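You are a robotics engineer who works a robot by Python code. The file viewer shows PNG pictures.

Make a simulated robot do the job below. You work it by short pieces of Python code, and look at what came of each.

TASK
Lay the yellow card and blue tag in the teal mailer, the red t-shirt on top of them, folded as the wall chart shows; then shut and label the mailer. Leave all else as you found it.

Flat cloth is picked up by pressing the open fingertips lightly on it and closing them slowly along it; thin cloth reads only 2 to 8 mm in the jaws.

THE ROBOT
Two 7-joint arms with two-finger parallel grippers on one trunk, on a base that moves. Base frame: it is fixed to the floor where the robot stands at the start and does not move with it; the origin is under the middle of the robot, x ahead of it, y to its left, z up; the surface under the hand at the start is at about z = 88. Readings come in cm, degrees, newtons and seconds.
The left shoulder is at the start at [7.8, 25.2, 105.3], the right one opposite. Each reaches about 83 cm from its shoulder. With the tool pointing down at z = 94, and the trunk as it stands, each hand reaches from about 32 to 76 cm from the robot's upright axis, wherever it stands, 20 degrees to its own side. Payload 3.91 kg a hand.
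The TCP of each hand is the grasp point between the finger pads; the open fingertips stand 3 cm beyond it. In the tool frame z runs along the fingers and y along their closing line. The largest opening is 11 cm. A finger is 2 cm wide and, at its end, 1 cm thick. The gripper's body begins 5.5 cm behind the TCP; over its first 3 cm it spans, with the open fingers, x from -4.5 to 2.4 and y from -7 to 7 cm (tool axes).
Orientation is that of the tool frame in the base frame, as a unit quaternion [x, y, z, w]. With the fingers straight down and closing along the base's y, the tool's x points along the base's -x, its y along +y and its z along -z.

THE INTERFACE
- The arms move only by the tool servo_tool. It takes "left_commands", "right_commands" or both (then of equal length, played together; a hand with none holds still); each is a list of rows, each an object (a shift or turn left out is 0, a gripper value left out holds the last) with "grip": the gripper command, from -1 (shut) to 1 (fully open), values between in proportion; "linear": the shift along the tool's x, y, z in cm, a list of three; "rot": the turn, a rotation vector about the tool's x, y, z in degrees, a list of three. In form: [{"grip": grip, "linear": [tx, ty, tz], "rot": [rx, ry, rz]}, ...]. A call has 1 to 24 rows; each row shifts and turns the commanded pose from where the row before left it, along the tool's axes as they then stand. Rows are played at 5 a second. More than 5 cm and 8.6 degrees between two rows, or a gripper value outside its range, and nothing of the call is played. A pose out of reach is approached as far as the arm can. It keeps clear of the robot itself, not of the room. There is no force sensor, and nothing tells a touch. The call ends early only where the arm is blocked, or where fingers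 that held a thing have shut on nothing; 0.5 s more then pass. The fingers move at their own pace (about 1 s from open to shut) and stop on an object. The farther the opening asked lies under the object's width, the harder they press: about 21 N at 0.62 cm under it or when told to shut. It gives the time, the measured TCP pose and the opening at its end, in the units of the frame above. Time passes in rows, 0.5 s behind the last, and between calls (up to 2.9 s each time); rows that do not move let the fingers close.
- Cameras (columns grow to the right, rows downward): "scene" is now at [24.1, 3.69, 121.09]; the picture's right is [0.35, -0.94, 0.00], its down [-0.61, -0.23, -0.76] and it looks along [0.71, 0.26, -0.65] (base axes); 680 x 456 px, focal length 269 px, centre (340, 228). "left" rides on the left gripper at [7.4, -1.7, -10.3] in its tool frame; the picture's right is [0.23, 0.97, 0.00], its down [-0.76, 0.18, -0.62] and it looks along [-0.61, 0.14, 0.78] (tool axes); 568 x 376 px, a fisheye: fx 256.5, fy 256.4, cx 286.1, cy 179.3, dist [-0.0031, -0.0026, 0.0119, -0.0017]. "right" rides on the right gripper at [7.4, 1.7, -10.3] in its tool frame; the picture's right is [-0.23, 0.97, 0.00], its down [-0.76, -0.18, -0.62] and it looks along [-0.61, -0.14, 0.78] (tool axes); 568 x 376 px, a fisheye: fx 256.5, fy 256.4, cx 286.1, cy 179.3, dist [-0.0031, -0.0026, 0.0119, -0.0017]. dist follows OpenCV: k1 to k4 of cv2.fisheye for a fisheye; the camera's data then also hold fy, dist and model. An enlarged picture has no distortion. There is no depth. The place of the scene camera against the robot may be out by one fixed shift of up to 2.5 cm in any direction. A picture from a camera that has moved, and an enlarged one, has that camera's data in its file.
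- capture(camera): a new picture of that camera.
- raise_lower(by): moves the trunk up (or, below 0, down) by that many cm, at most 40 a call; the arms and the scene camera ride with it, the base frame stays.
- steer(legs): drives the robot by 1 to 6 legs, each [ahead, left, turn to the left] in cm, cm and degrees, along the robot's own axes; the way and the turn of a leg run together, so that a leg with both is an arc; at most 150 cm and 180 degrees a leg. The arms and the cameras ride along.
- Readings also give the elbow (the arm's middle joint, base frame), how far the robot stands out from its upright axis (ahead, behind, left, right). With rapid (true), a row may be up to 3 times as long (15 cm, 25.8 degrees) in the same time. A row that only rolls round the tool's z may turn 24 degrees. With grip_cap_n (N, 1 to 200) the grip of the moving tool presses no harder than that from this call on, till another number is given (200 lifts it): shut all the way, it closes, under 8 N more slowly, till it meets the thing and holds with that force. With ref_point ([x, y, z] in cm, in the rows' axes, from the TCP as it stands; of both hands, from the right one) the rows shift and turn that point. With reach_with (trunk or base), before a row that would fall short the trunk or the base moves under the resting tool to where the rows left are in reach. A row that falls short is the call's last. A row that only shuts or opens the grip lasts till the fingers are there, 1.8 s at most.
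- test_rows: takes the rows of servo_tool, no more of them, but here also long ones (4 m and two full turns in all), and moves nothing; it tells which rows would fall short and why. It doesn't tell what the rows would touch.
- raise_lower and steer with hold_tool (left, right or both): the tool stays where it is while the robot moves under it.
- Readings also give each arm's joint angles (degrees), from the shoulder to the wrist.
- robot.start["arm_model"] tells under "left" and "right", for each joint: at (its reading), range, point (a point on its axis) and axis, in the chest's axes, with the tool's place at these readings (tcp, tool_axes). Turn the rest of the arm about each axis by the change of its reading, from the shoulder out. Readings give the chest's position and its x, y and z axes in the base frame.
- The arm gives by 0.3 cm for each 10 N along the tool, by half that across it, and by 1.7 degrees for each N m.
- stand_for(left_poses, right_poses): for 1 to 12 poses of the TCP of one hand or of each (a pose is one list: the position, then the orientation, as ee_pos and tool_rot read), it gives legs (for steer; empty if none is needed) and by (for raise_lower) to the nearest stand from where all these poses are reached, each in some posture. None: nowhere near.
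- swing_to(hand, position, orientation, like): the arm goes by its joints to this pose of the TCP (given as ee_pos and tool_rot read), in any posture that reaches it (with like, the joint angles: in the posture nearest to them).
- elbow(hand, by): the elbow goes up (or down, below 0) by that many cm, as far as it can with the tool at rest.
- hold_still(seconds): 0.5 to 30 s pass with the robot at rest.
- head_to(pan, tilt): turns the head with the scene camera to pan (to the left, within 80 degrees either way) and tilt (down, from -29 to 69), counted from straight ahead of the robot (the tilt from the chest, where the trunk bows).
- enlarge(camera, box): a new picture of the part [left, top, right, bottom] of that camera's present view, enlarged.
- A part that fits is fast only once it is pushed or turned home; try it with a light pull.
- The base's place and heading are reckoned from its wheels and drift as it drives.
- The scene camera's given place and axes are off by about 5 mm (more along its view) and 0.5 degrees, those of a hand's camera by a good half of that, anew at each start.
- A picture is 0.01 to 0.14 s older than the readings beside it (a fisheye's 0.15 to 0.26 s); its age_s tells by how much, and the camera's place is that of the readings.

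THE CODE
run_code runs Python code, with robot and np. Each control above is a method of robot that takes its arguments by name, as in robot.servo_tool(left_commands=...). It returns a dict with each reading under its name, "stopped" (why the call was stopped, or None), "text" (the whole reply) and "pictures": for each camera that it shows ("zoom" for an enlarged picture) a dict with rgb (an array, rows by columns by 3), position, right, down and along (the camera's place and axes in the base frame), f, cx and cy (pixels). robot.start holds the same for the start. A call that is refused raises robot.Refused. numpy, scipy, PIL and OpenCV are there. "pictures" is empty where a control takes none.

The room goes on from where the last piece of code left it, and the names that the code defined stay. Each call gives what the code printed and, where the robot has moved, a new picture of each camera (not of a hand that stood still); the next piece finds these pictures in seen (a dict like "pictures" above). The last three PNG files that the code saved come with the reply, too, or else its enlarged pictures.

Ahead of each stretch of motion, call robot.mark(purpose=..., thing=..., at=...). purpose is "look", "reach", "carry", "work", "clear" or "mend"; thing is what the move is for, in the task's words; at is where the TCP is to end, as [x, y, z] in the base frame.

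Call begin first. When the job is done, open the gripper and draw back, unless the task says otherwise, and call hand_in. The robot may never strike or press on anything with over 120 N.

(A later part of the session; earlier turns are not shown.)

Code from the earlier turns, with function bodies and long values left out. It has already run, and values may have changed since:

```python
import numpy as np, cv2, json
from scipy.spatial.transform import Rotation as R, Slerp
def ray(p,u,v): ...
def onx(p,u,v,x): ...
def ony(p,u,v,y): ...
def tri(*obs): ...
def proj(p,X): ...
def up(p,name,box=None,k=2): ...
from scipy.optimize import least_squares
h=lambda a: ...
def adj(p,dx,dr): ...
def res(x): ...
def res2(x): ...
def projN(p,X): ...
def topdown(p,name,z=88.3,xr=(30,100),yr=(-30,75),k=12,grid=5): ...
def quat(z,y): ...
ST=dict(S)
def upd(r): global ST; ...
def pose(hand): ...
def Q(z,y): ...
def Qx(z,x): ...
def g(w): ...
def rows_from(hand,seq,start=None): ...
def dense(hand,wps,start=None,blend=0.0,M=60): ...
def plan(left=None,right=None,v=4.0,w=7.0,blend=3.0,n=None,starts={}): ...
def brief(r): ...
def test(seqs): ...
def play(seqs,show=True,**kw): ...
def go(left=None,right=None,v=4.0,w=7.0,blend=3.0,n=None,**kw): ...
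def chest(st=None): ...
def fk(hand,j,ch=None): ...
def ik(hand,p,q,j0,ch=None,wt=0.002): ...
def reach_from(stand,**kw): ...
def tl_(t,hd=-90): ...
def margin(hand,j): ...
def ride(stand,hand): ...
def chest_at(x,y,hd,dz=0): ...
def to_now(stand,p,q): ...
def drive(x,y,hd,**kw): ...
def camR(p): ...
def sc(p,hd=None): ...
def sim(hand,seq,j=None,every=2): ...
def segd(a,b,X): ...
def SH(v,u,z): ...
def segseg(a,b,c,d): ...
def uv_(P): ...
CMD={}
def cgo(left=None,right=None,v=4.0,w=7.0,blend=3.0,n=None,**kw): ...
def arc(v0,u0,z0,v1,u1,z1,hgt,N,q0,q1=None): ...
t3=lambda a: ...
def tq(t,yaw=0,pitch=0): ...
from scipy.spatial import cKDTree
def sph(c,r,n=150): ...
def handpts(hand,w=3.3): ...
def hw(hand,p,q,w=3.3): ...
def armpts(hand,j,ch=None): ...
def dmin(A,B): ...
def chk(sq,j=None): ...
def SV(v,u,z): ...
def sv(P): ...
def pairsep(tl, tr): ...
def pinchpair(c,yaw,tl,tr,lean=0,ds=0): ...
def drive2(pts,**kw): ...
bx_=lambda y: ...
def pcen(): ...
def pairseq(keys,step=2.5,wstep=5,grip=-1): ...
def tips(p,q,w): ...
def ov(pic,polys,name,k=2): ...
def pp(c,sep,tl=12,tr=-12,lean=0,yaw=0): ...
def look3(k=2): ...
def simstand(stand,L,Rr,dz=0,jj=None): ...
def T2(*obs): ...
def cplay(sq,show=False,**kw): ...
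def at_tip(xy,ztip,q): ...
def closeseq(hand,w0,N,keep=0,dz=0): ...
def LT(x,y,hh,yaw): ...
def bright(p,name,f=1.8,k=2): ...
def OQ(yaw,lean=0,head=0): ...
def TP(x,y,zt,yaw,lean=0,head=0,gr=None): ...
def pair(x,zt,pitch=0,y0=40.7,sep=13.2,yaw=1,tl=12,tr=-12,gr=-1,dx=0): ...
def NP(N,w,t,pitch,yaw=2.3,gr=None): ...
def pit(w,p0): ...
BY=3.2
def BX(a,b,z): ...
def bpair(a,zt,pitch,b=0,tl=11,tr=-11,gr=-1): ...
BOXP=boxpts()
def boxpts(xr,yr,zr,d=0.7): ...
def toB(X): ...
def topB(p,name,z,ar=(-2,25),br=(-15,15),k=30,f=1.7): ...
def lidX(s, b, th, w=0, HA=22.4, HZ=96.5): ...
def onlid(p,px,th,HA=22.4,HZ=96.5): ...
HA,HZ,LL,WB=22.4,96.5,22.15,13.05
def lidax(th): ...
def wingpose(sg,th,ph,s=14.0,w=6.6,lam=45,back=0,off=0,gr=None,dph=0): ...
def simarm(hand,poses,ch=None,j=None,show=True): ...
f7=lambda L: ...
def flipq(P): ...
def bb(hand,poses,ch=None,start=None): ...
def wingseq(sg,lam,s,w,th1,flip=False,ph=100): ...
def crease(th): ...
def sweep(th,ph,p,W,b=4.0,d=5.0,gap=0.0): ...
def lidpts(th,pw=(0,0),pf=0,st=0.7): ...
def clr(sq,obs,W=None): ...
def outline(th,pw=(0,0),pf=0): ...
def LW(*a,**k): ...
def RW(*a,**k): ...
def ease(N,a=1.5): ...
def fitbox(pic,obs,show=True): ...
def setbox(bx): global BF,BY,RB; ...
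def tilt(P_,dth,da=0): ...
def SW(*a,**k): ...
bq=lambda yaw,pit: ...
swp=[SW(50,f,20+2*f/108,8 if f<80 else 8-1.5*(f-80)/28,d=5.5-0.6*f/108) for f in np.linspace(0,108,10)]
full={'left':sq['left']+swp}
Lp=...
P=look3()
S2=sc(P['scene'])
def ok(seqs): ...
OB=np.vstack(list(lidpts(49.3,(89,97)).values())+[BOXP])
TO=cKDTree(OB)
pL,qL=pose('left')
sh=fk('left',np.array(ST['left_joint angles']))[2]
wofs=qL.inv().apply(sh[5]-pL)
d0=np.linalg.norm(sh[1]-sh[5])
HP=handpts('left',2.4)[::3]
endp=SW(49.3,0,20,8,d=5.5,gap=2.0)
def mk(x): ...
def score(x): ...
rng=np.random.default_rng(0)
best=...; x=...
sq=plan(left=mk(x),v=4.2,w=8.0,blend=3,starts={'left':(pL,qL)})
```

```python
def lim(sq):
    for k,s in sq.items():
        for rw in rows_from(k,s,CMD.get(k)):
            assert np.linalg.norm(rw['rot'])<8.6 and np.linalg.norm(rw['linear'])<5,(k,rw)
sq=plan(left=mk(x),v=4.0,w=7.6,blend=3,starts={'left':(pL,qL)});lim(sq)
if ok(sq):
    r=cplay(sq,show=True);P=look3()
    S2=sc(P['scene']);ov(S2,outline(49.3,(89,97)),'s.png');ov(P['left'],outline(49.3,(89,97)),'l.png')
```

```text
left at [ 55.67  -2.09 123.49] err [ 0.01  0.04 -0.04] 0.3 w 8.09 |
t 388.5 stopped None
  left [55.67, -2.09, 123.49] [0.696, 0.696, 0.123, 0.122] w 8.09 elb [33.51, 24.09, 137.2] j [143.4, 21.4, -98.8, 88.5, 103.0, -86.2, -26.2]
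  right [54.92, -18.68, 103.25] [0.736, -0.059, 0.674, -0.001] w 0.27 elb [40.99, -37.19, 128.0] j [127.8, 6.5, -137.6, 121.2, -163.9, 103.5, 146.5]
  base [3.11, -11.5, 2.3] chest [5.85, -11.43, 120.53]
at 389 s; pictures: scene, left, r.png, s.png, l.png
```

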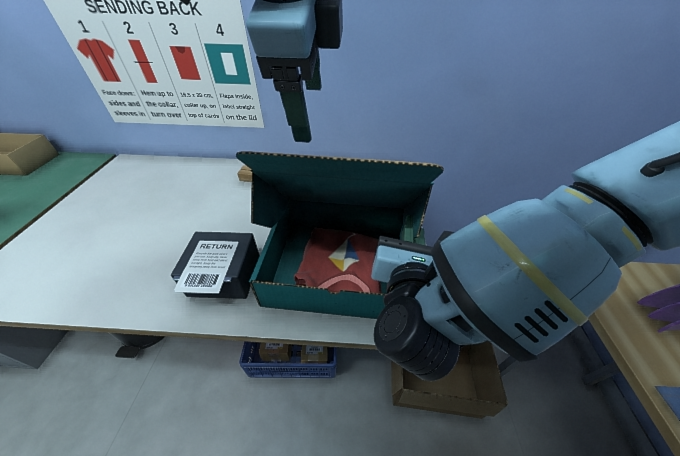

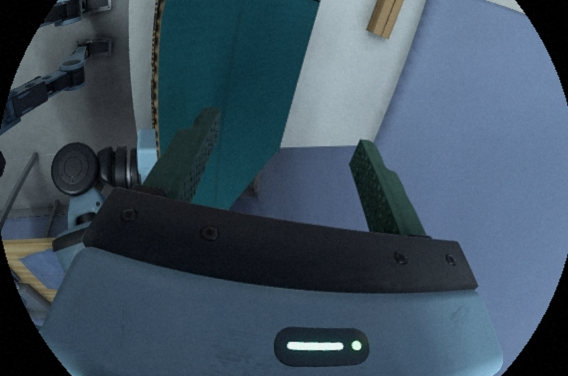

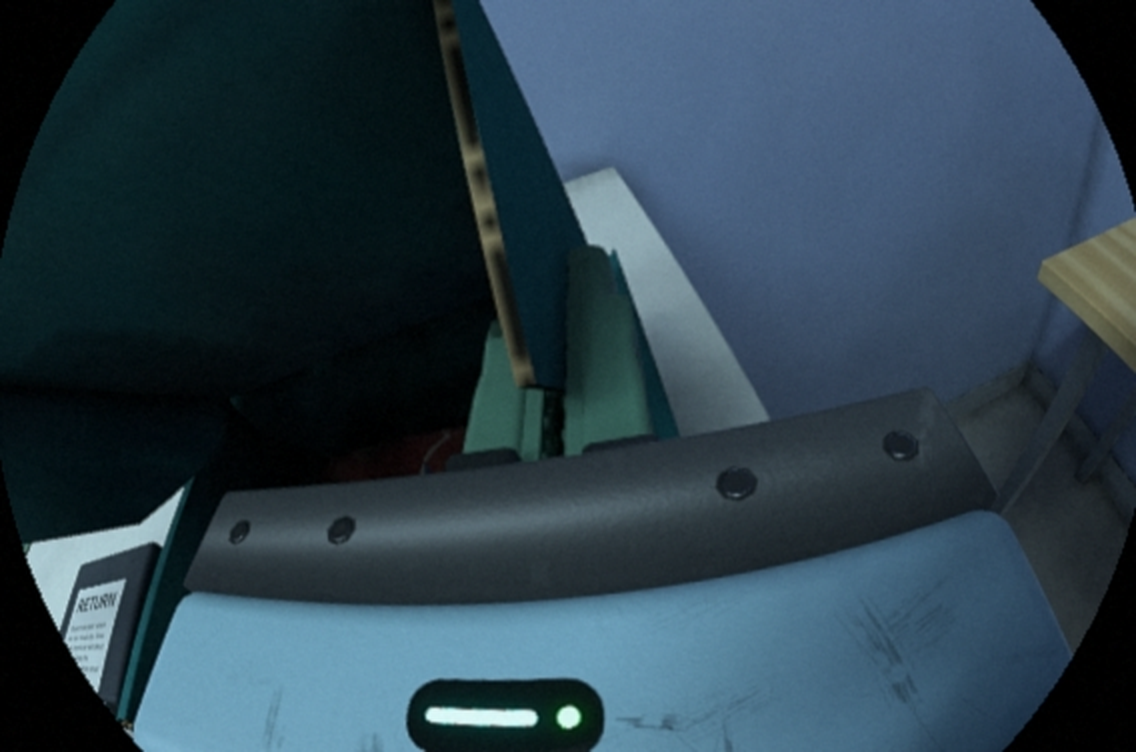

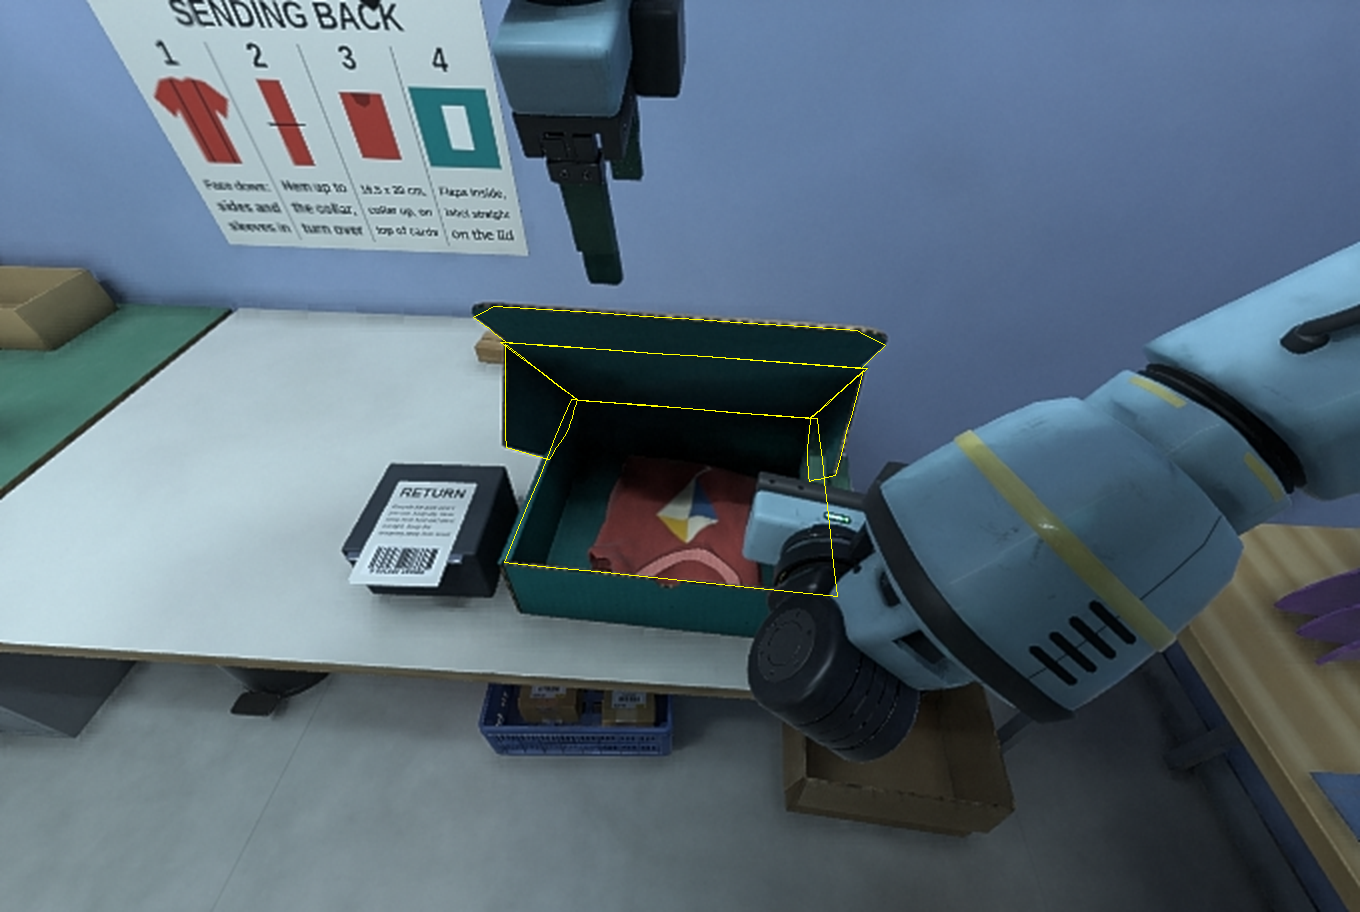

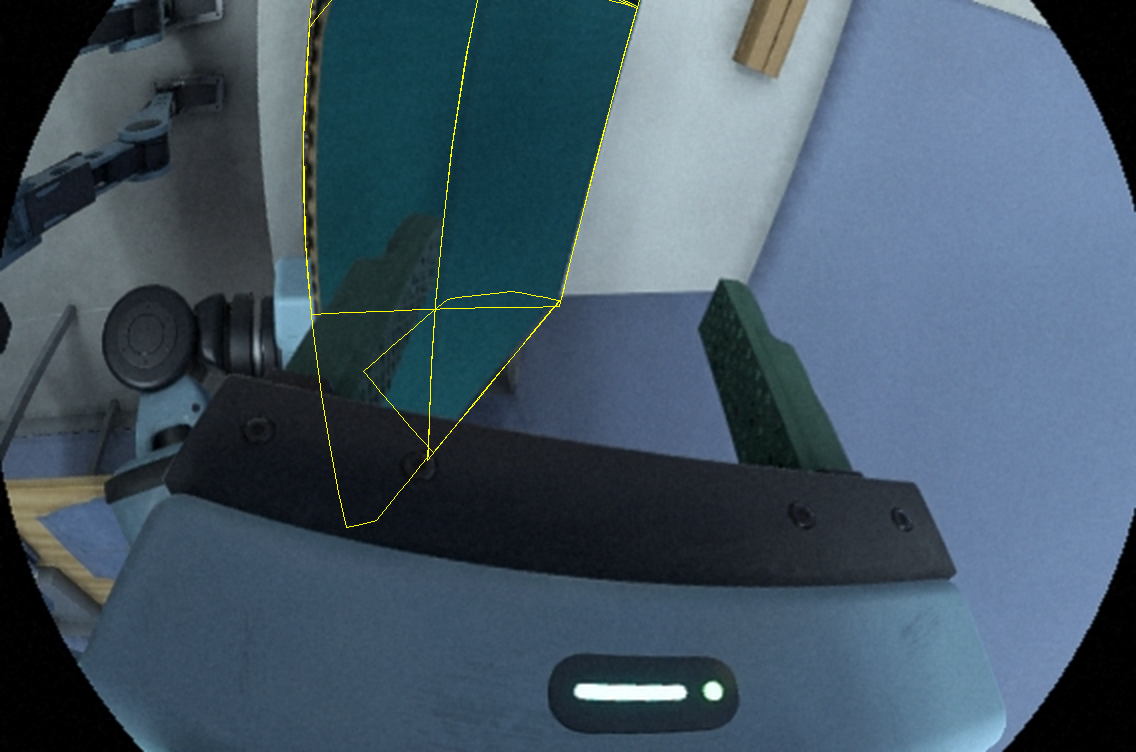

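```python
TH=49.6
pR,qR=pose('right');HR=np.vstack([hw('right',pR,qR,0.3),armpts('right',np.array(ST['right_joint angles']))])
print([round(dmin(lidpts(TH,(89,97),f)['flap'],HR),1) for f in(0,30,50,60,70,80,90,100,110)])
fs=108*ease(13,1.0)
def SWf(f): return sweep(TH,f,20+2*f/108,8 if f<80 else 8-1.2*(f-80)/28,b=2.5,d=5.5-0.5*f/108)
print([SWf(f)[1].tolist() for f in fs])
sq={'left':[SW(TH,0,20,8,b=3.2,d=5.5,gap=0.9)]+[SWf(f)[0] for f in fs]};lim(sq);chk(sq)
good=ok(sq);print(good)
```

```text
[np.float64(6.2), np.float64(2.5), np.float64(0.8), np.float64(0.7), np.float64(1.4), np.float64(2.5), np.float64(1.5), np.float64(0.8), np.float64(0.2)]
[[-2.56, 7.99], [-2.49, 7.11], [-2.28, 6.25], [-1.93, 5.44], [-1.44, 4.71], [-0.84, 4.07], [-0.14, 3.55], [0.64, 3.16], [1.37, 2.93], [1.99, 2.61], [2.57, 2.24], [3.14, 1.98], [3.42, 1.88]]
clear [15.1, 13.8, 13.2, 12.5, 11.8, 11.1, 10.4, 9.8, 9.2, 8.8, 8.5, 8.2, 8.0, 8.0]
{'left': array([ 138.,   22., -104.,  102.,   93.,  -77.,  -13.]), 'right': array([ 128.,    6., -138.,  121., -164.,  104.,  146.])}
True
at 389 s; pictures: scene
```

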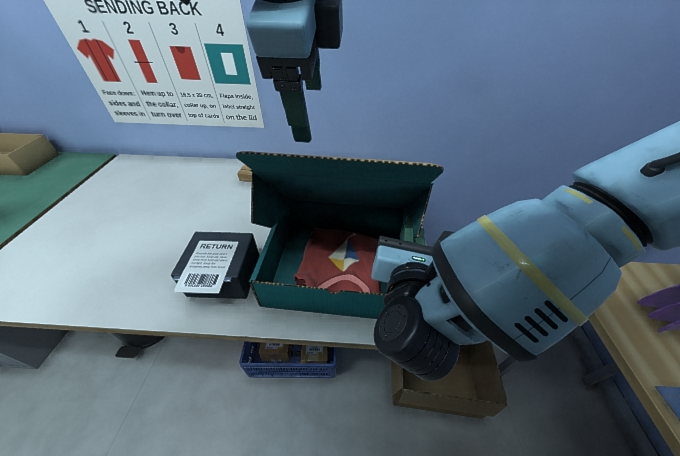

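```python
H1=hw('right',pR,qR,0.3);H2=armpts('right',np.array(ST['right_joint angles']))
for f in(40,50,60,70,95,100,105,110):
    Fp=lidpts(TH,(89,97),f)['flap'];d,i=cKDTree(H1).query(Fp);k=d.argmin()
    print(f,d[k].round(1),'flap',toB(Fp[k]),'hand(tool)',qR.inv().apply(H1[i[k]]-pR).round(1),'arm',round(dmin(H2,Fp),1))
print(toB(pR+qR.apply([7.4,1.7,-10.3])),toB(pR+qR.apply([8.3,1.9,-11.5])))
```

```text
40 1.4 flap [  0.45 -12.7  114.65] hand(tool) [ 9.6  0.6 -9.9] arm 3.4
50 0.8 flap [  0.34 -12.7  113.31] hand(tool) [ 9.1  0.8 -9.5] arm 2.9
60 0.7 flap [  0.47 -12.7  111.98] hand(tool) [ 7.8  0.5 -9.6] arm 3.1
70 1.4 flap [  0.83 -12.7  110.68] hand(tool) [ 7.3  1.1 -9.5] arm 3.7
95 1.1 flap [  2.64  -5.64 107.89] hand(tool) [ 2.4 -6.8 -6.9] arm 5.8
100 0.8 flap [  3.14  -5.64 107.44] hand(tool) [ 2.4 -6.8 -6.2] arm 6.4
105 0.4 flap [  3.67  -5.64 107.03] hand(tool) [ 2.4 -6.8 -6.2] arm 7.1
110 0.2 flap [  4.24  -5.64 106.67] hand(tool) [ 2.4 -6.8 -5.5] arm 7.7
[ -1.03 -14.03 111.39] [ -2.16 -14.21 112.38]
at 389 s; pictures: none, as the robot has not moved
```

```python
fs=100*ease(12,1.0)
def SWf(f): return sweep(TH,f,20+2*f/100,8 if f<70 else 8-1.7*(f-70)/30,b=2.5,d=5.5-0.5*f/100)
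print([SWf(f)[1].tolist() for f in fs[-4:]])
sq={'left':[SW(TH,0,20,8,b=3.2,d=5.5,gap=0.9)]+[SWf(f)[0] for f in fs]};lim(sq)
robot.mark(purpose='work',thing='front flap of the teal mailer',at=[float(x) for x in sq['left'][-1][0]])
if ok(sq):
    r=cplay(sq,show=True);P=look3()
    S2=sc(P['scene']);ov(S2,outline(TH,(89,97),100),'s.png');ov(P['left'],outline(TH,(89,97),100),'l.png');ov(P['right'],outline(TH,(89,97),100),'r.png')
```

```text
[[1.29, 2.56], [1.82, 1.98], [2.36, 1.51], [2.63, 1.31]]
 left at [ 52.78  -3.6  114.  ] err [-0.15  0.04  0.09] 0.4 w 6.26 |
t 391.8 stopped None
  left [52.78, -3.6, 114.0] [0.694, 0.695, 0.135, 0.132] w 6.26 elb [34.68, 25.0, 134.61] j [139.0, 22.9, -104.2, 104.0, 94.1, -76.9, -12.0]
  right [55.09, -18.85, 103.15] [0.738, -0.063, 0.672, 0.006] w 0.27 elb [41.09, -37.21, 127.9] j [127.7, 6.5, -137.4, 120.8, -163.0, 103.6, 146.1]
  base [3.11, -11.5, 2.3] chest [5.91, -11.46, 120.44]
at 392 s; pictures: scene, right, left, s.png, l.png, r.png
```

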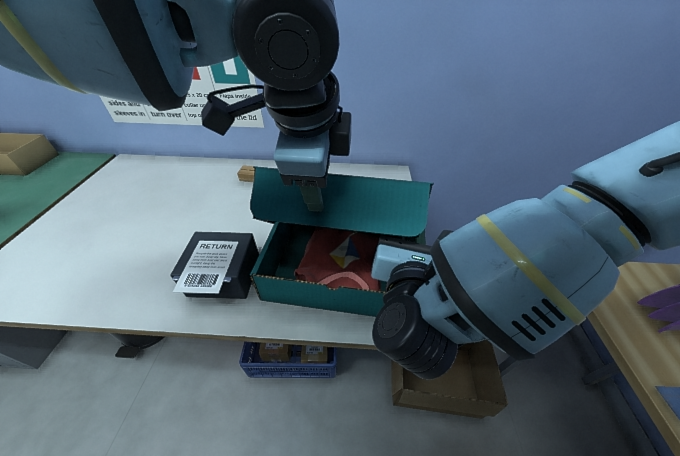

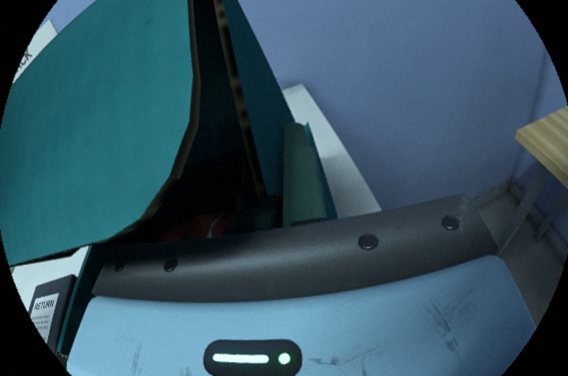

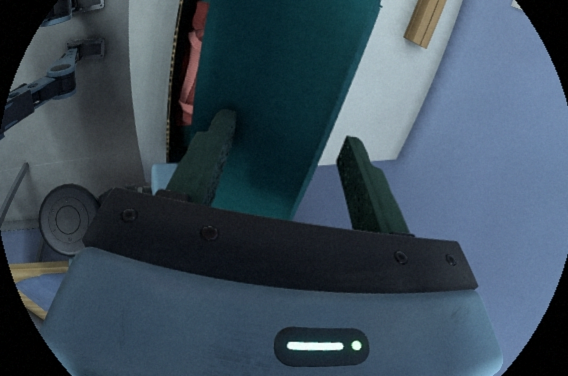

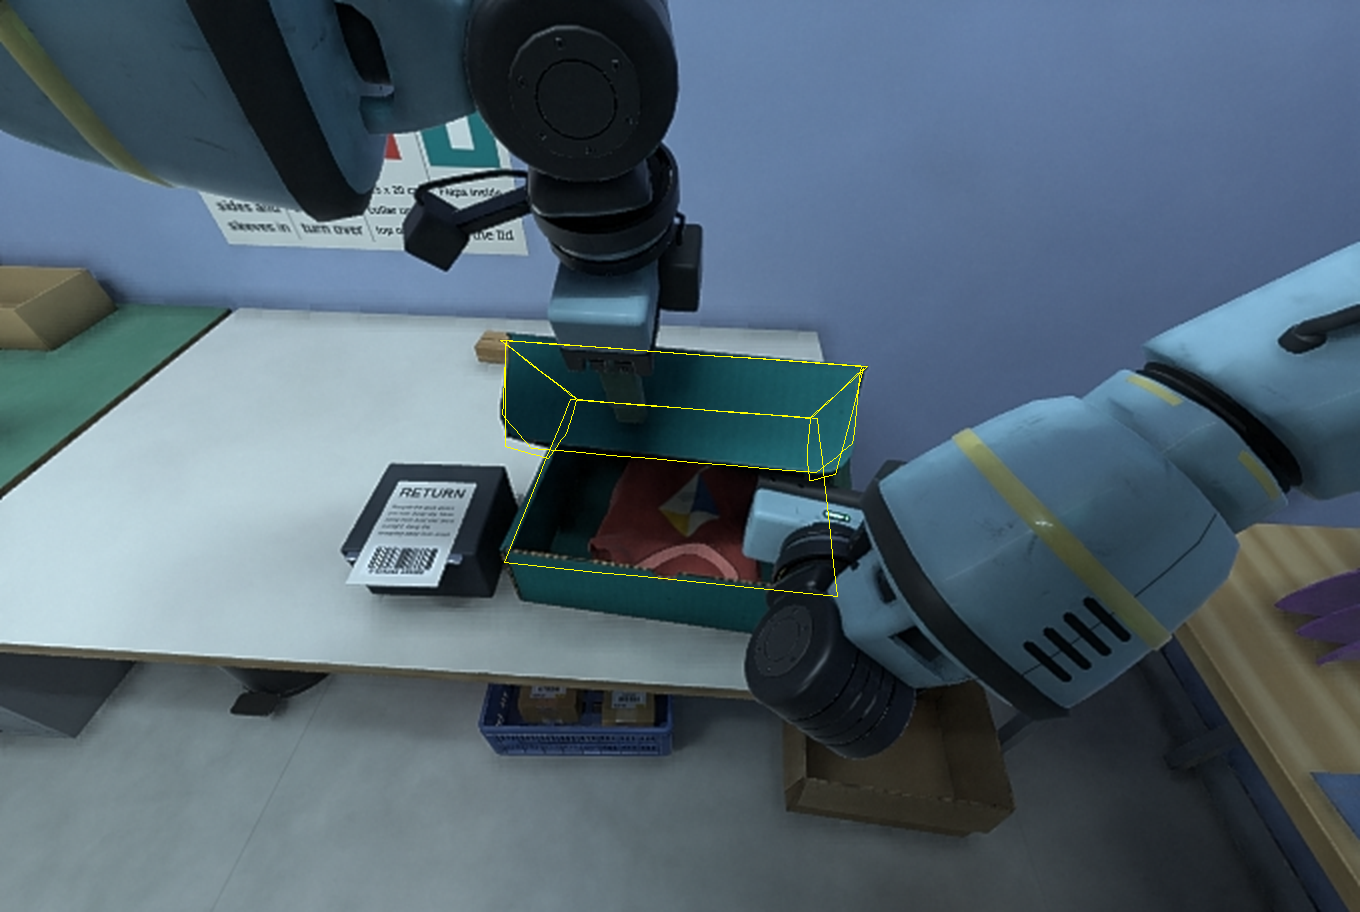

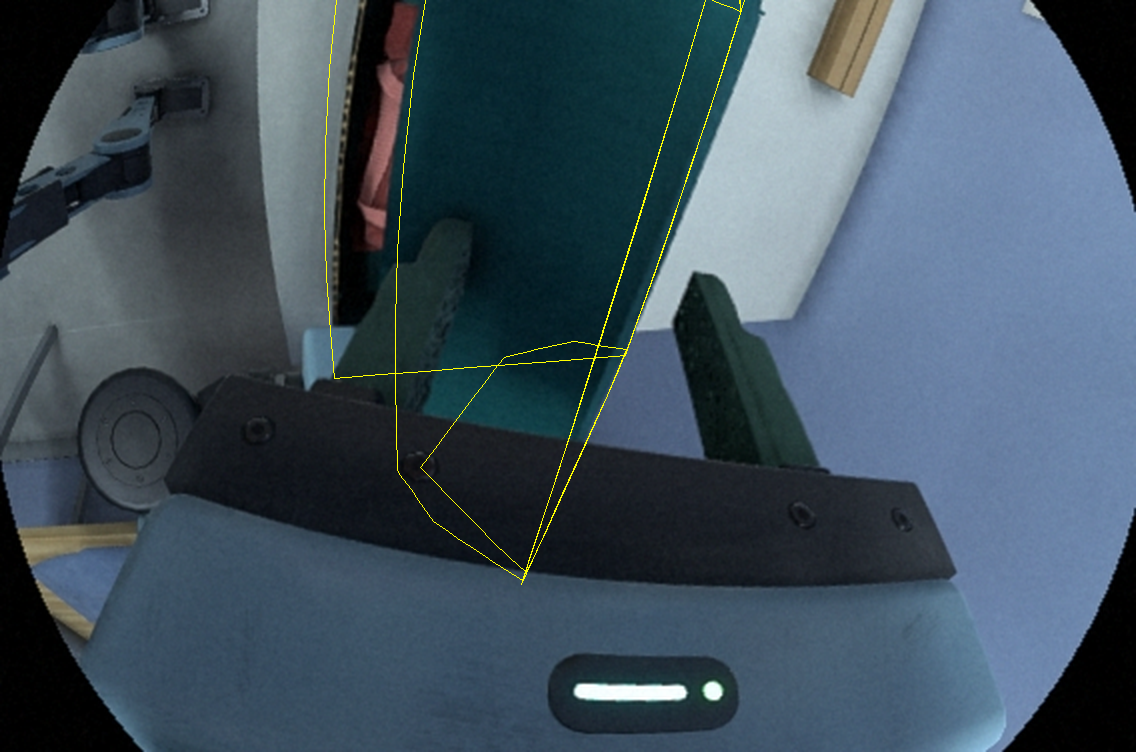

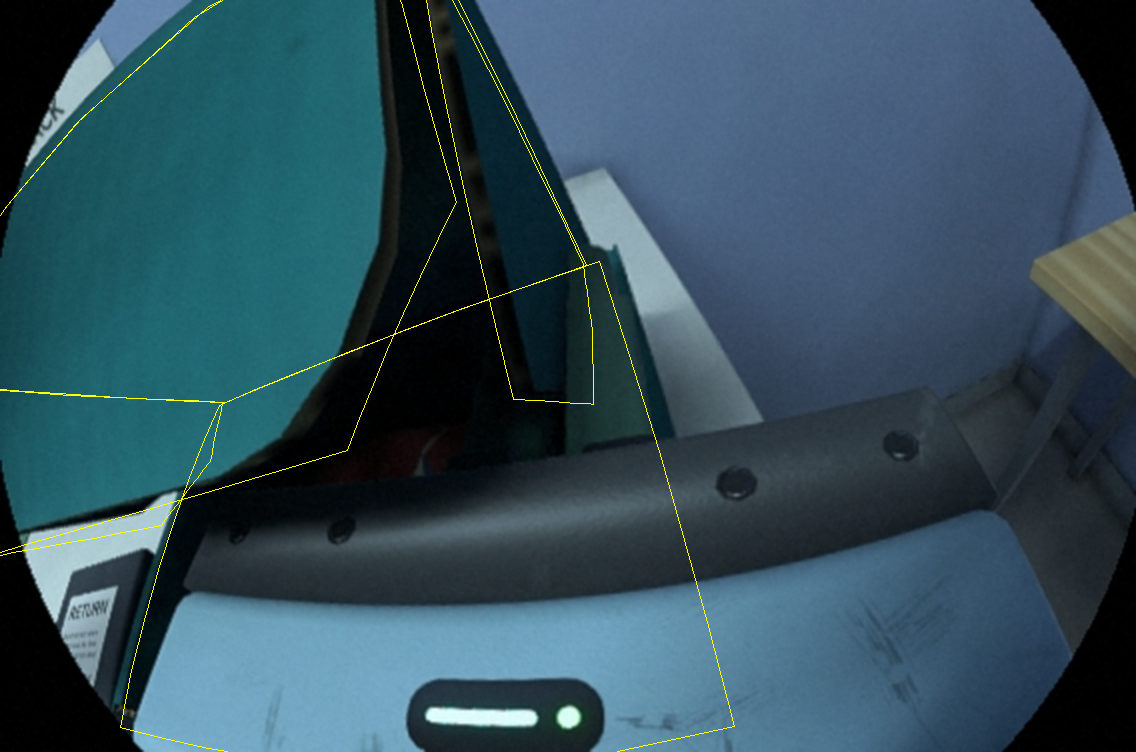

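```python
ZJ=sc(robot.enlarge(camera='scene',box=[225,150,465,330])['pictures']['zoom']);bright(ZJ,'zj.png',1.7)
ZK=robot.enlarge(camera='left',box=[140,0,420,230])['pictures']['zoom'];bright(ZK,'zk.png',2.0)
print(ZJ['rgb'].shape,ZK['rgb'].shape)
```

```text
(456, 680, 3) (568, 568, 3)
at 392 s; pictures: zj.png, zk.png
```

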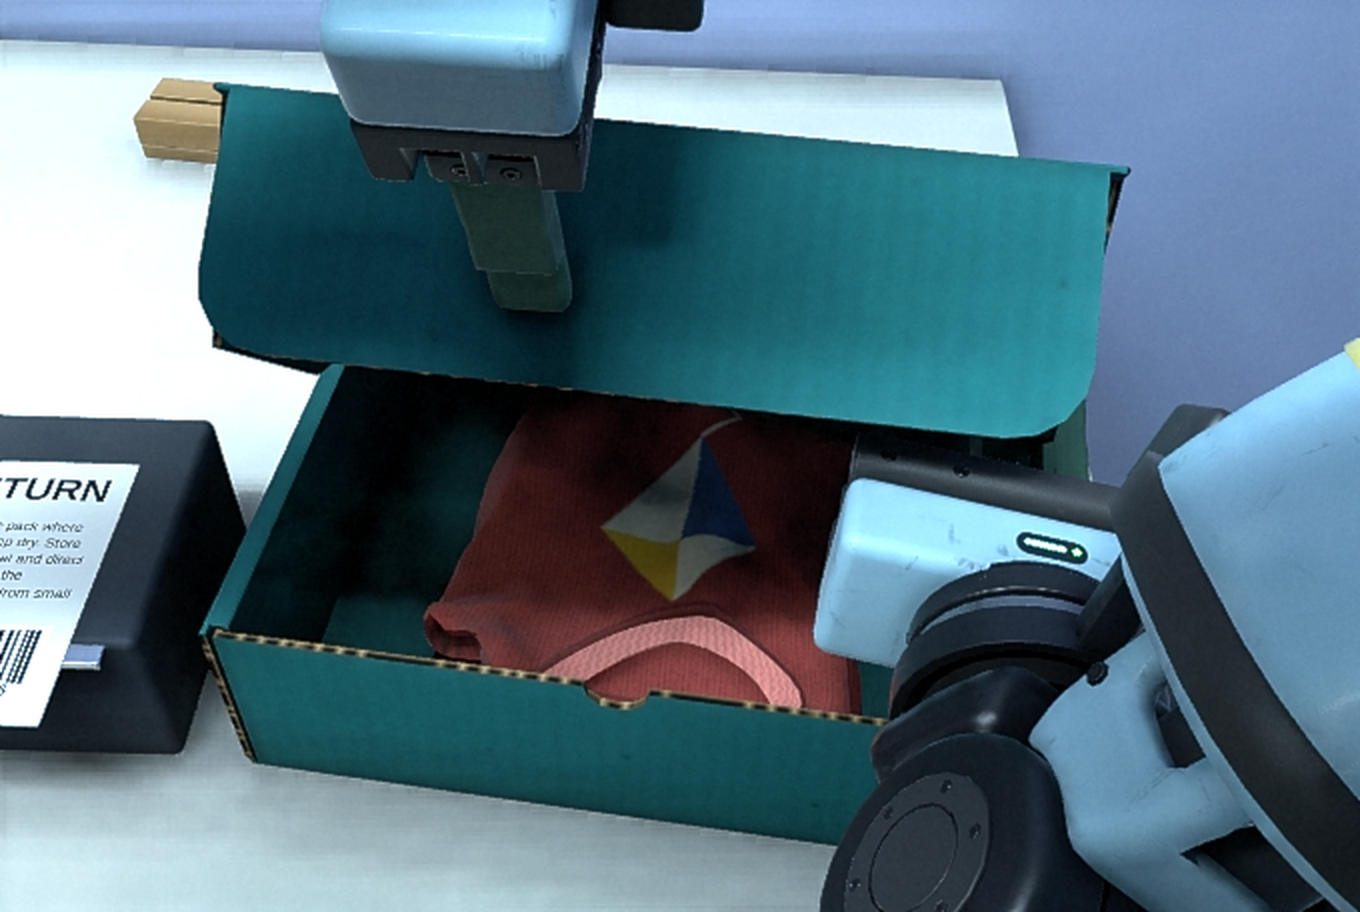

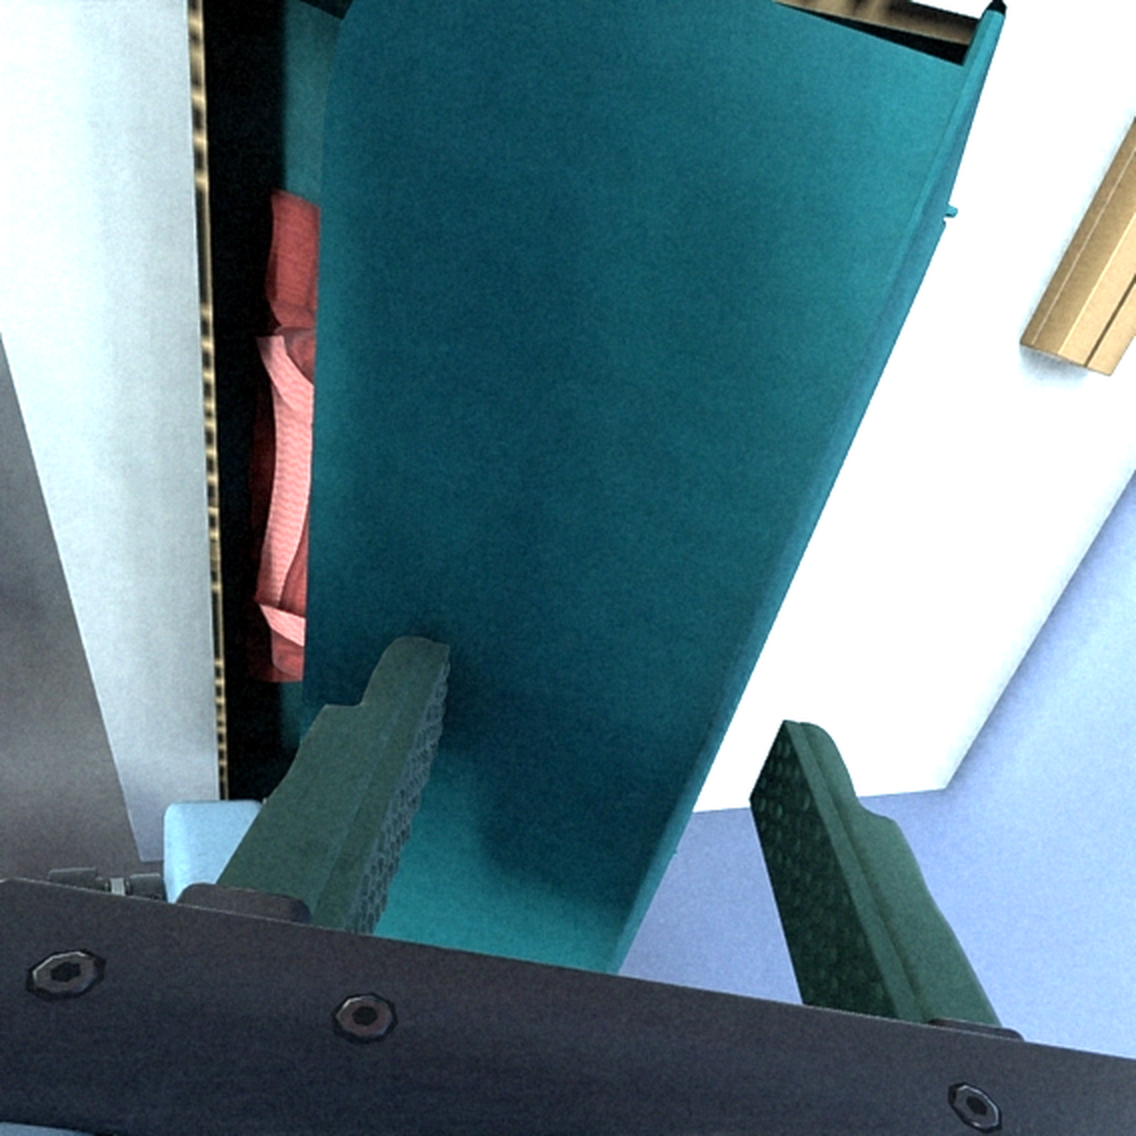

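```python
def mp(x,kind,b):
    th,ph=x[3],x[4];S,N=lidax(th);H=np.array([HA,0,HZ]);f=np.radians(ph);U=S*np.cos(f)+N*np.sin(f)
    P_={'top':np.array([0,0,96.5]),'topc':np.array([0.15,0,96.5]),'bot':np.array([-0.08,0,88.2]),'cr':H+(LL+0.1)*S-0.1*N,'edge':H+LL*S+7.7*U,'rear':np.array([22.6,0,96.5])}[kind]+[0,b,0]
    return R.from_euler('z',x[2],degrees=True).apply(P_)+[x[0],x[1],0]
def fitall(obs,x0):
    free=[i for i,o in enumerate(obs) if o[3] is None]
    def f(v):
        out=[]
        for i,(pic,px,kind,b,*w) in enumerate(obs):
            bb_=v[5+free.index(i)] if b is None else b
            o,d=ray(pic,*h(px));X=mp(v,kind,bb_)-o;out.append((X-d*(X@d))*(w[0] if w else 1))
        return np.ravel(out)
    s=least_squares(f,list(x0)+[0]*len(free));print('fit',s.x[:5].round(2),'res',np.linalg.norm(s.fun.reshape(-1,3),axis=1).round(2));return s.x[:5]
oS=[(ZJ,(216,634),'top',13.92),(ZJ,(256,762),'bot',14.28),(ZJ,(885,723),'top',None),(ZJ,(830,843),'bot',None),(ZJ,(213,86),'cr',13.15),(ZJ,(1131,170),'cr',-13.15),(ZJ,(300,360),'edge',None),(ZJ,(1000,438),'edge',None)]
oL=[(ZK,(995,8),'cr',13.15),(ZK,(322,200),'edge',None),(ZK,(304,690),'edge',None),(ZK,(196,0),'topc',None),(ZK,(223,790),'topc',None),(ZK,(955,212),'rear',14.2)]
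x0=[46.5,-6.2,-1,49.6,100]
xs=fitall(oS,x0);xl=fitall(oL,x0);xa=fitall(oS+oL,x0)
```

```text
fit [ 46.93  -6.14  -1.68  48.44 102.39] res [0.02 0.14 0.05 0.01 0.08 0.07 0.01 0.01]
fit [47.06 -5.94 -2.3  48.63 85.2 ] res [0.17 0.01 0.01 0.   0.1  0.2 ]
fit [47.   -6.07 -1.99 48.5  86.99] res [0.11 0.19 0.06 0.03 0.14 0.05 0.04 0.01 0.19 0.03 0.04 0.13 0.09 0.27]
at 392 s; pictures: none, as the robot has not moved
```

```python
setbox(xa[:3]);TH=48.5
def strad(th,ph,d1=4.7,d2=4.9,b=2.5,gu=0.0,gl=0.0):
    ps=np.radians(th-ph);u=np.array([-np.cos(ps),np.sin(ps)]);N=np.array([np.sin(ps),np.cos(ps)])
    t=np.radians(th);S=np.array([-np.cos(t),np.sin(t)]);No=np.array([np.sin(t),np.cos(t)])
    C=crease(th);Pl=C+d2*u+(0.12+gl)*N;Pu=C-d1*S+(0.12+gu)*No
    return two(Pl,Pu,b)
def two(Pl,Pu,b):
    y=Pu-Pl;W=np.linalg.norm(y);p=np.arctan2(y[1],y[0]);T=(Pl+Pu)/2-3*np.array([np.sin(p),-np.cos(p)])
    return (BX(T[0],b,T[1]),tq(0,BY,np.degrees(p)),g(W))
def corners(hand='left'):
    p,q=pose(hand);W=ST[hand+'_grip_width'];return [toB(p+q.apply([0,s*W/2,3])) for s in(-1,1)]
cl,cu=corners();print(cl,cu,crease(TH))
Pl0=cl[[0,2]];Pu0=cu[[0,2]];b0=float(cl[1])
t=np.radians(TH);Pu1=crease(TH)-4.7*np.array([-np.cos(t),np.sin(t)])+0.12*np.array([np.sin(t),np.cos(t)])
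dv=Pl0-crease(TH);d2=float(np.linalg.norm(dv));print('d2',d2,'phi',TH+np.degrees(np.arctan2(-dv[1],-dv[0])))
seq=[two(Pl0+[0.1,-0.05],Pu0+(Pu1-Pu0)*u+np.array([0.5,0.3])*np.sin(np.pi*u)*0.8,b0) for u in(0.2,0.45,0.72,0.93,1.0)]
seq+=[strad(TH,f,d2=d2,b=b0) for f in(93,98,101)]
for s_ in seq:print(toB(s_[0]),round((s_[2]+1)*5.5,2))
sq={'left':seq};lim(sq);chk(sq);print(ok(sq))
```

```text
[  3.9    2.62 110.05] [  9.71   2.83 112.37] [  7.72 113.09]
d2 4.88393629620432 phi 86.98572152314307
[  6.19   2.62 113.84] 6.49
[  6.72   2.62 113.63] 6.79
[  7.19   2.62 113.29] 6.92
[  7.51   2.62 112.95] 6.93
[  7.62   2.62 112.82] 6.94
[  7.59   2.62 112.7 ] 6.77
[  7.6    2.62 112.55] 6.47
[  7.62   2.62 112.46] 6.28
clear [8.1, 8.1, 8.1, 8.1, 8.0, 8.0, 7.9, 7.8]
{'left': array([ 132.,   18., -102.,   85.,  109.,  -86.,  -29.]), 'right': array([ 128.,    6., -137.,  121., -163.,  104.,  146.])}
True
at 392 s; pictures: scene
```

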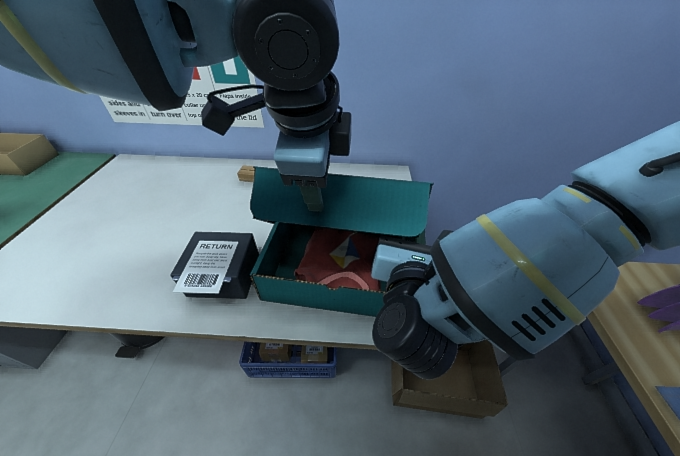

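```python
robot.mark(purpose='work',thing='front flap of the teal mailer',at=[float(x) for x in seq[-1][0]])
r=cplay(sq,show=True)
ZJ=sc(robot.enlarge(camera='scene',box=[225,150,465,330])['pictures']['zoom']);bright(ZJ,'zj.png',1.7)
ZK=robot.enlarge(camera='left',box=[140,0,420,230])['pictures']['zoom'];bright(ZK,'zk.png',2.0);print(corners())
```

```text
left at [ 54.69  -3.72 112.59] err [-0.01 -0.    0.13] 0.4 w 6.32 |
t 394.0 stopped None
  left [54.69, -3.72, 112.59] [0.721, 0.692, 0.02, 0.02] w 6.32 elb [36.92, 22.28, 131.8] j [132.3, 17.9, -102.0, 85.0, 109.0, -85.9, -29.8]
  right [54.97, -18.73, 103.18] [0.737, -0.06, 0.673, 0.005] w 0.31 elb [41.01, -37.0, 127.88] j [127.4, 6.2, -137.5, 120.8, -163.2, 103.8, 146.1]
  base [3.11, -11.5, 2.3] chest [5.85, -11.45, 120.54]
[array([  4.62,   2.64, 109.42]), array([ 10.93,   2.6 , 109.77])]
at 394 s; pictures: scene, left, zj.png, zk.png
```

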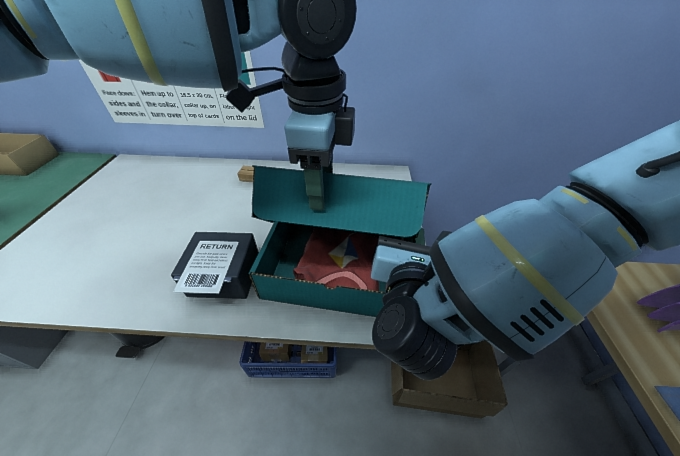

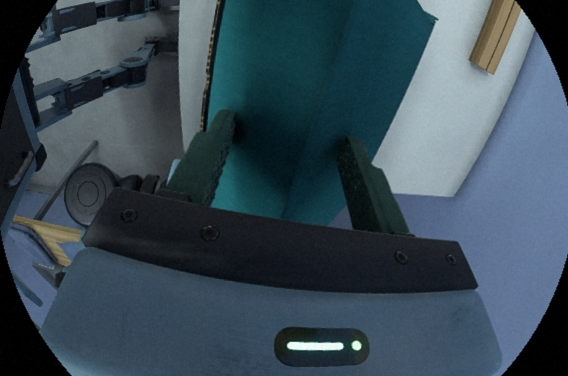

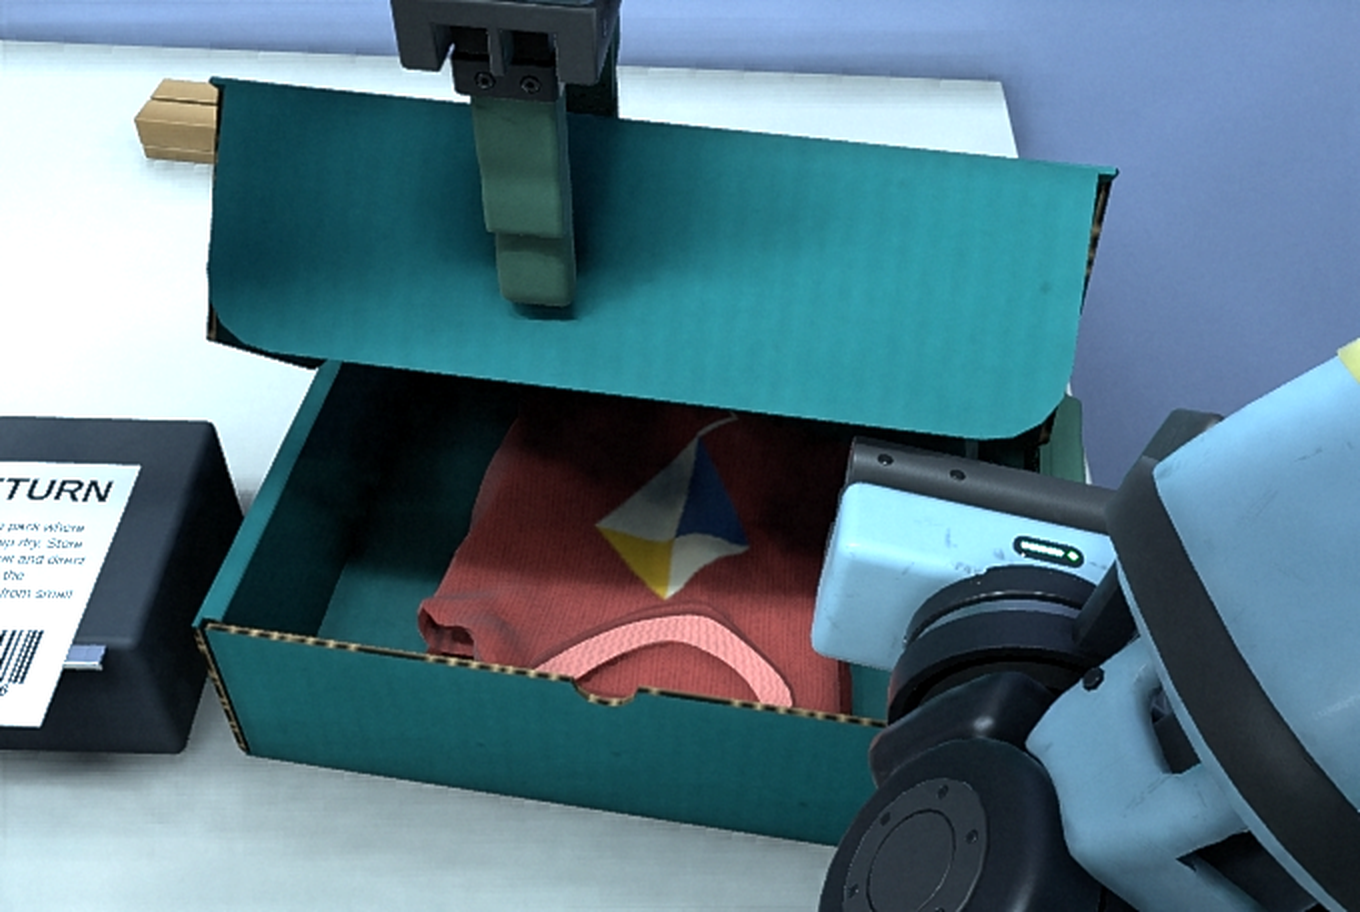

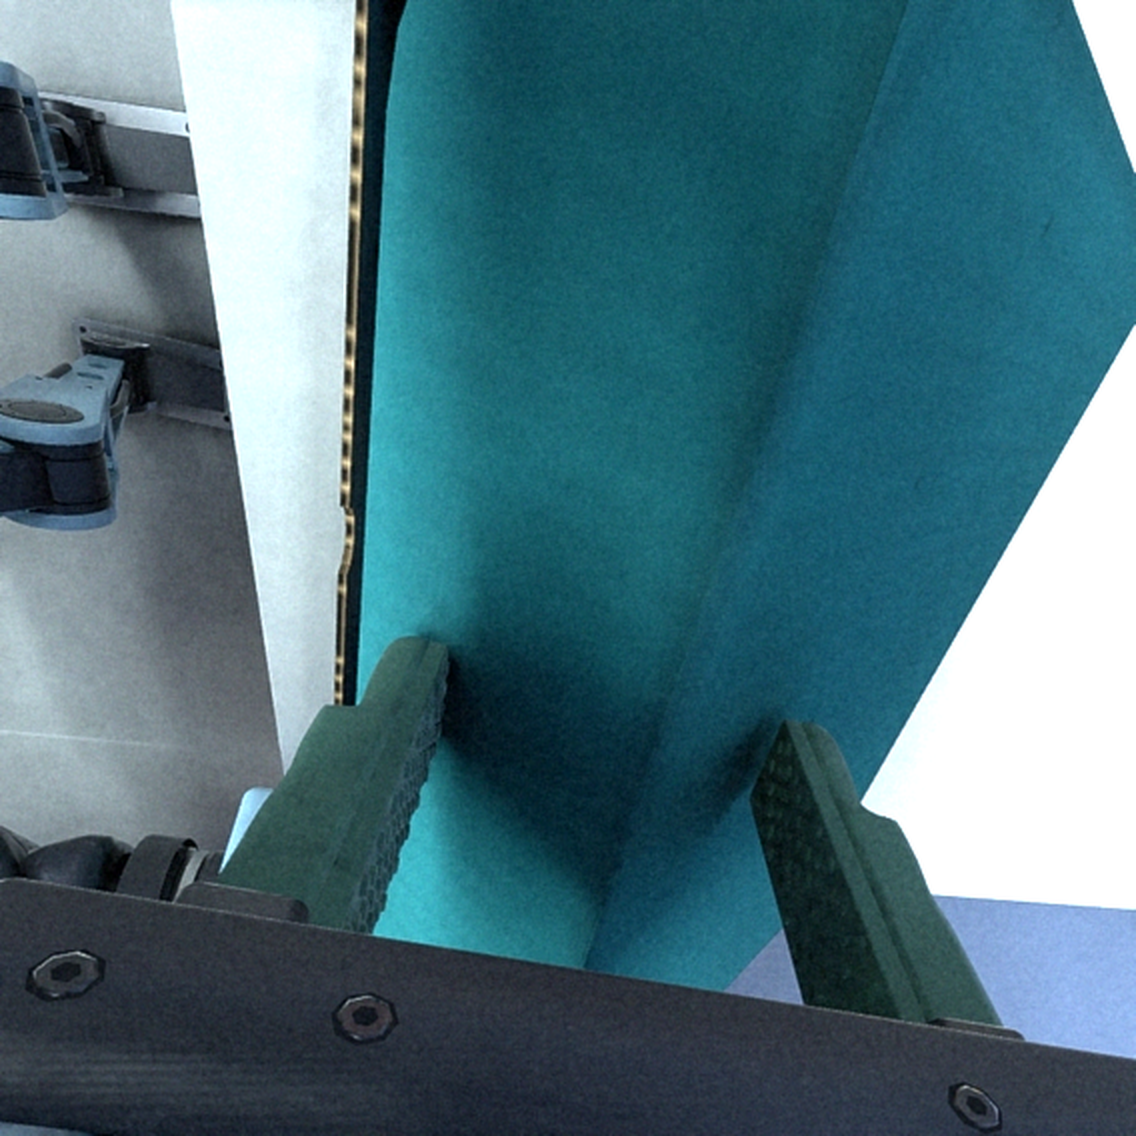

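```python
oS=[(ZJ,(206,626),'top',13.92),(ZJ,(246,752),'bot',14.28),(ZJ,(885,724),'top',None),(ZJ,(830,843),'bot',None),(ZJ,(208,78),'cr',13.15),(ZJ,(1119,172),'cr',-13.15),(ZJ,(300,354),'edge',None),(ZJ,(960,438),'edge',None)]
oL=[(ZK,(384,150),'edge',None),(ZK,(358,690),'edge',None),(ZK,(362,0),'topc',None),(ZK,(339,690),'topc',None),(ZK,(1120,345),'rear',None),(ZK,(880,765),'rear',None),(ZK,(905,10),'cr',None),(ZK,(590,960),'cr',None)]
xa=fitall(oS+oL,xa);setbox(xa[:3]);print(corners(),crease(xa[3]))
pR,qR=pose('right');print(toB(pR))
rot=lambda yaw,pit:R.from_euler('z',yaw,degrees=True)*R.from_euler('y',pit,degrees=True)*qR
OB=np.vstack(list(lidpts(xa[3],(89,90),104).values())+[BOXP])
for tgt in((BX(3.5,-20,107),rot(-5,18)),(BX(5,-23,109),rot(-8,30)),(BX(6,-25,110),rot(-10,40))):
    sq=plan(right=[(pR-qR.apply([0,0,5.2])+[0,-0.4,0],qR,g(2.4)),(*tgt,g(2.4))],v=2.8,blend=1.5,starts={'right':(pR,qR)})
    sq['right']=[(pR,qR,g(2.4))]+[(p,q,g(2.4)) for p,q,_ in sq['right']];clr(sq,OB);print(ok(sq))
```

```text
fit [47.06 -5.59 -3.   48.82 97.29] res [0.13 0.1  0.   0.05 0.14 0.06 0.08 0.09 0.01 0.   0.14 0.07 0.04 0.23
 0.16 0.2 ]
[array([  4.54,   2.23, 109.42]), array([ 10.85,   2.31, 109.77])] [  7.82 113.17]
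[  8.59 -12.71 103.18]
right [0.4, 0.9, 1.1, 0.1, 0.6, 2.6, 3.8] [ 138.   23. -130.  139. -146.   97.  138.]
True
right [0.4, 0.9, 1.0, 0.3, 0.1, 1.6, 3.6, 4.3, 4.8] [ 144.   33. -126.  136. -131.   85.  125.]
True
right [0.4, 0.9, 1.1, 0.1, 0.2, 1.7, 3.5, 4.0, 5.1, 5.7] [ 147.   39. -124.  131. -118.   79.  113.]
True
at 394 s; pictures: scene
```

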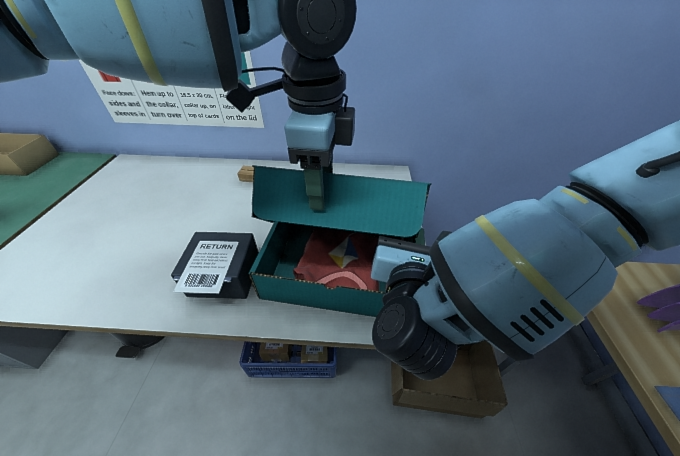

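```python
best=None
for bk,dz in((6.8,-0.8),(6.3,-1.2),(6,-1.5)):
    p1=pR-qR.apply([0,0,bk])+[0,-0.3,dz]
    sq=plan(right=[(p1,qR,g(2.4)),(p1+[0,-4.5,0.8],rot(-6,5),g(2.4)),(BX(4,-23,107),rot(-8,27),g(2.4))],v=3.0,blend=1.2,starts={'right':CMD['right']})
    sq['right']=[(*CMD['right'],g(2.4))]+[(p,q,g(2.4)) for p,q,_ in sq['right']];clr(sq,OB)
    if ok(sq) and best is None:best=sq
print(best is not None)
```

```text
Traceback (most recent call last):
  File "code220", line 4, in <module>
    sq=plan(right=[(p1,qR,g(2.4)),(p1+[0,-4.5,0.8],rot(-6,5),g(2.4)),(BX(4,-23,107),rot(-8,27),g(2.4))],v=3.0,blend=1.2,starts={'right':CMD['right']})
                                                                                                                                        ~~~^^^^^^^^^
KeyError: 'right'
at 394 s; pictures: none, as the robot has not moved
```

```python
best=None
for bk,dz in((6.8,-0.8),(6.3,-1.2),(6,-1.5)):
    p1=pR-qR.apply([0,0,bk])+[0,-0.3,dz]
    sq=plan(right=[(p1,qR,g(2.4)),(p1+[0,-4.5,0.8],rot(-6,5),g(2.4)),(BX(4,-23,107),rot(-8,27),g(2.4))],v=3.0,blend=1.2)
    sq['right']=[(pR,qR,g(2.4))]+[(p,q,g(2.4)) for p,q,_ in sq['right']];clr(sq,OB)
    if ok(sq) and best is None:best=sq;print('take',bk)
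```

```text
right [0.4, 0.9, 1.0, 0.8, 1.6, 2.6, 4.2, 4.3, 4.7] [ 144.   29. -132.  139. -136.   87.  134.]
take 6.8
right [0.4, 0.9, 1.0, 0.6, 1.7, 2.6, 3.9, 4.2, 4.7] [ 143.   30. -130.  139. -137.   88.  133.]
right [0.4, 0.8, 1.0, 0.6, 1.7, 2.7, 3.7, 4.2, 4.7] [ 142.   31. -129.  139. -137.   89.  132.]
at 394 s; pictures: scene
```

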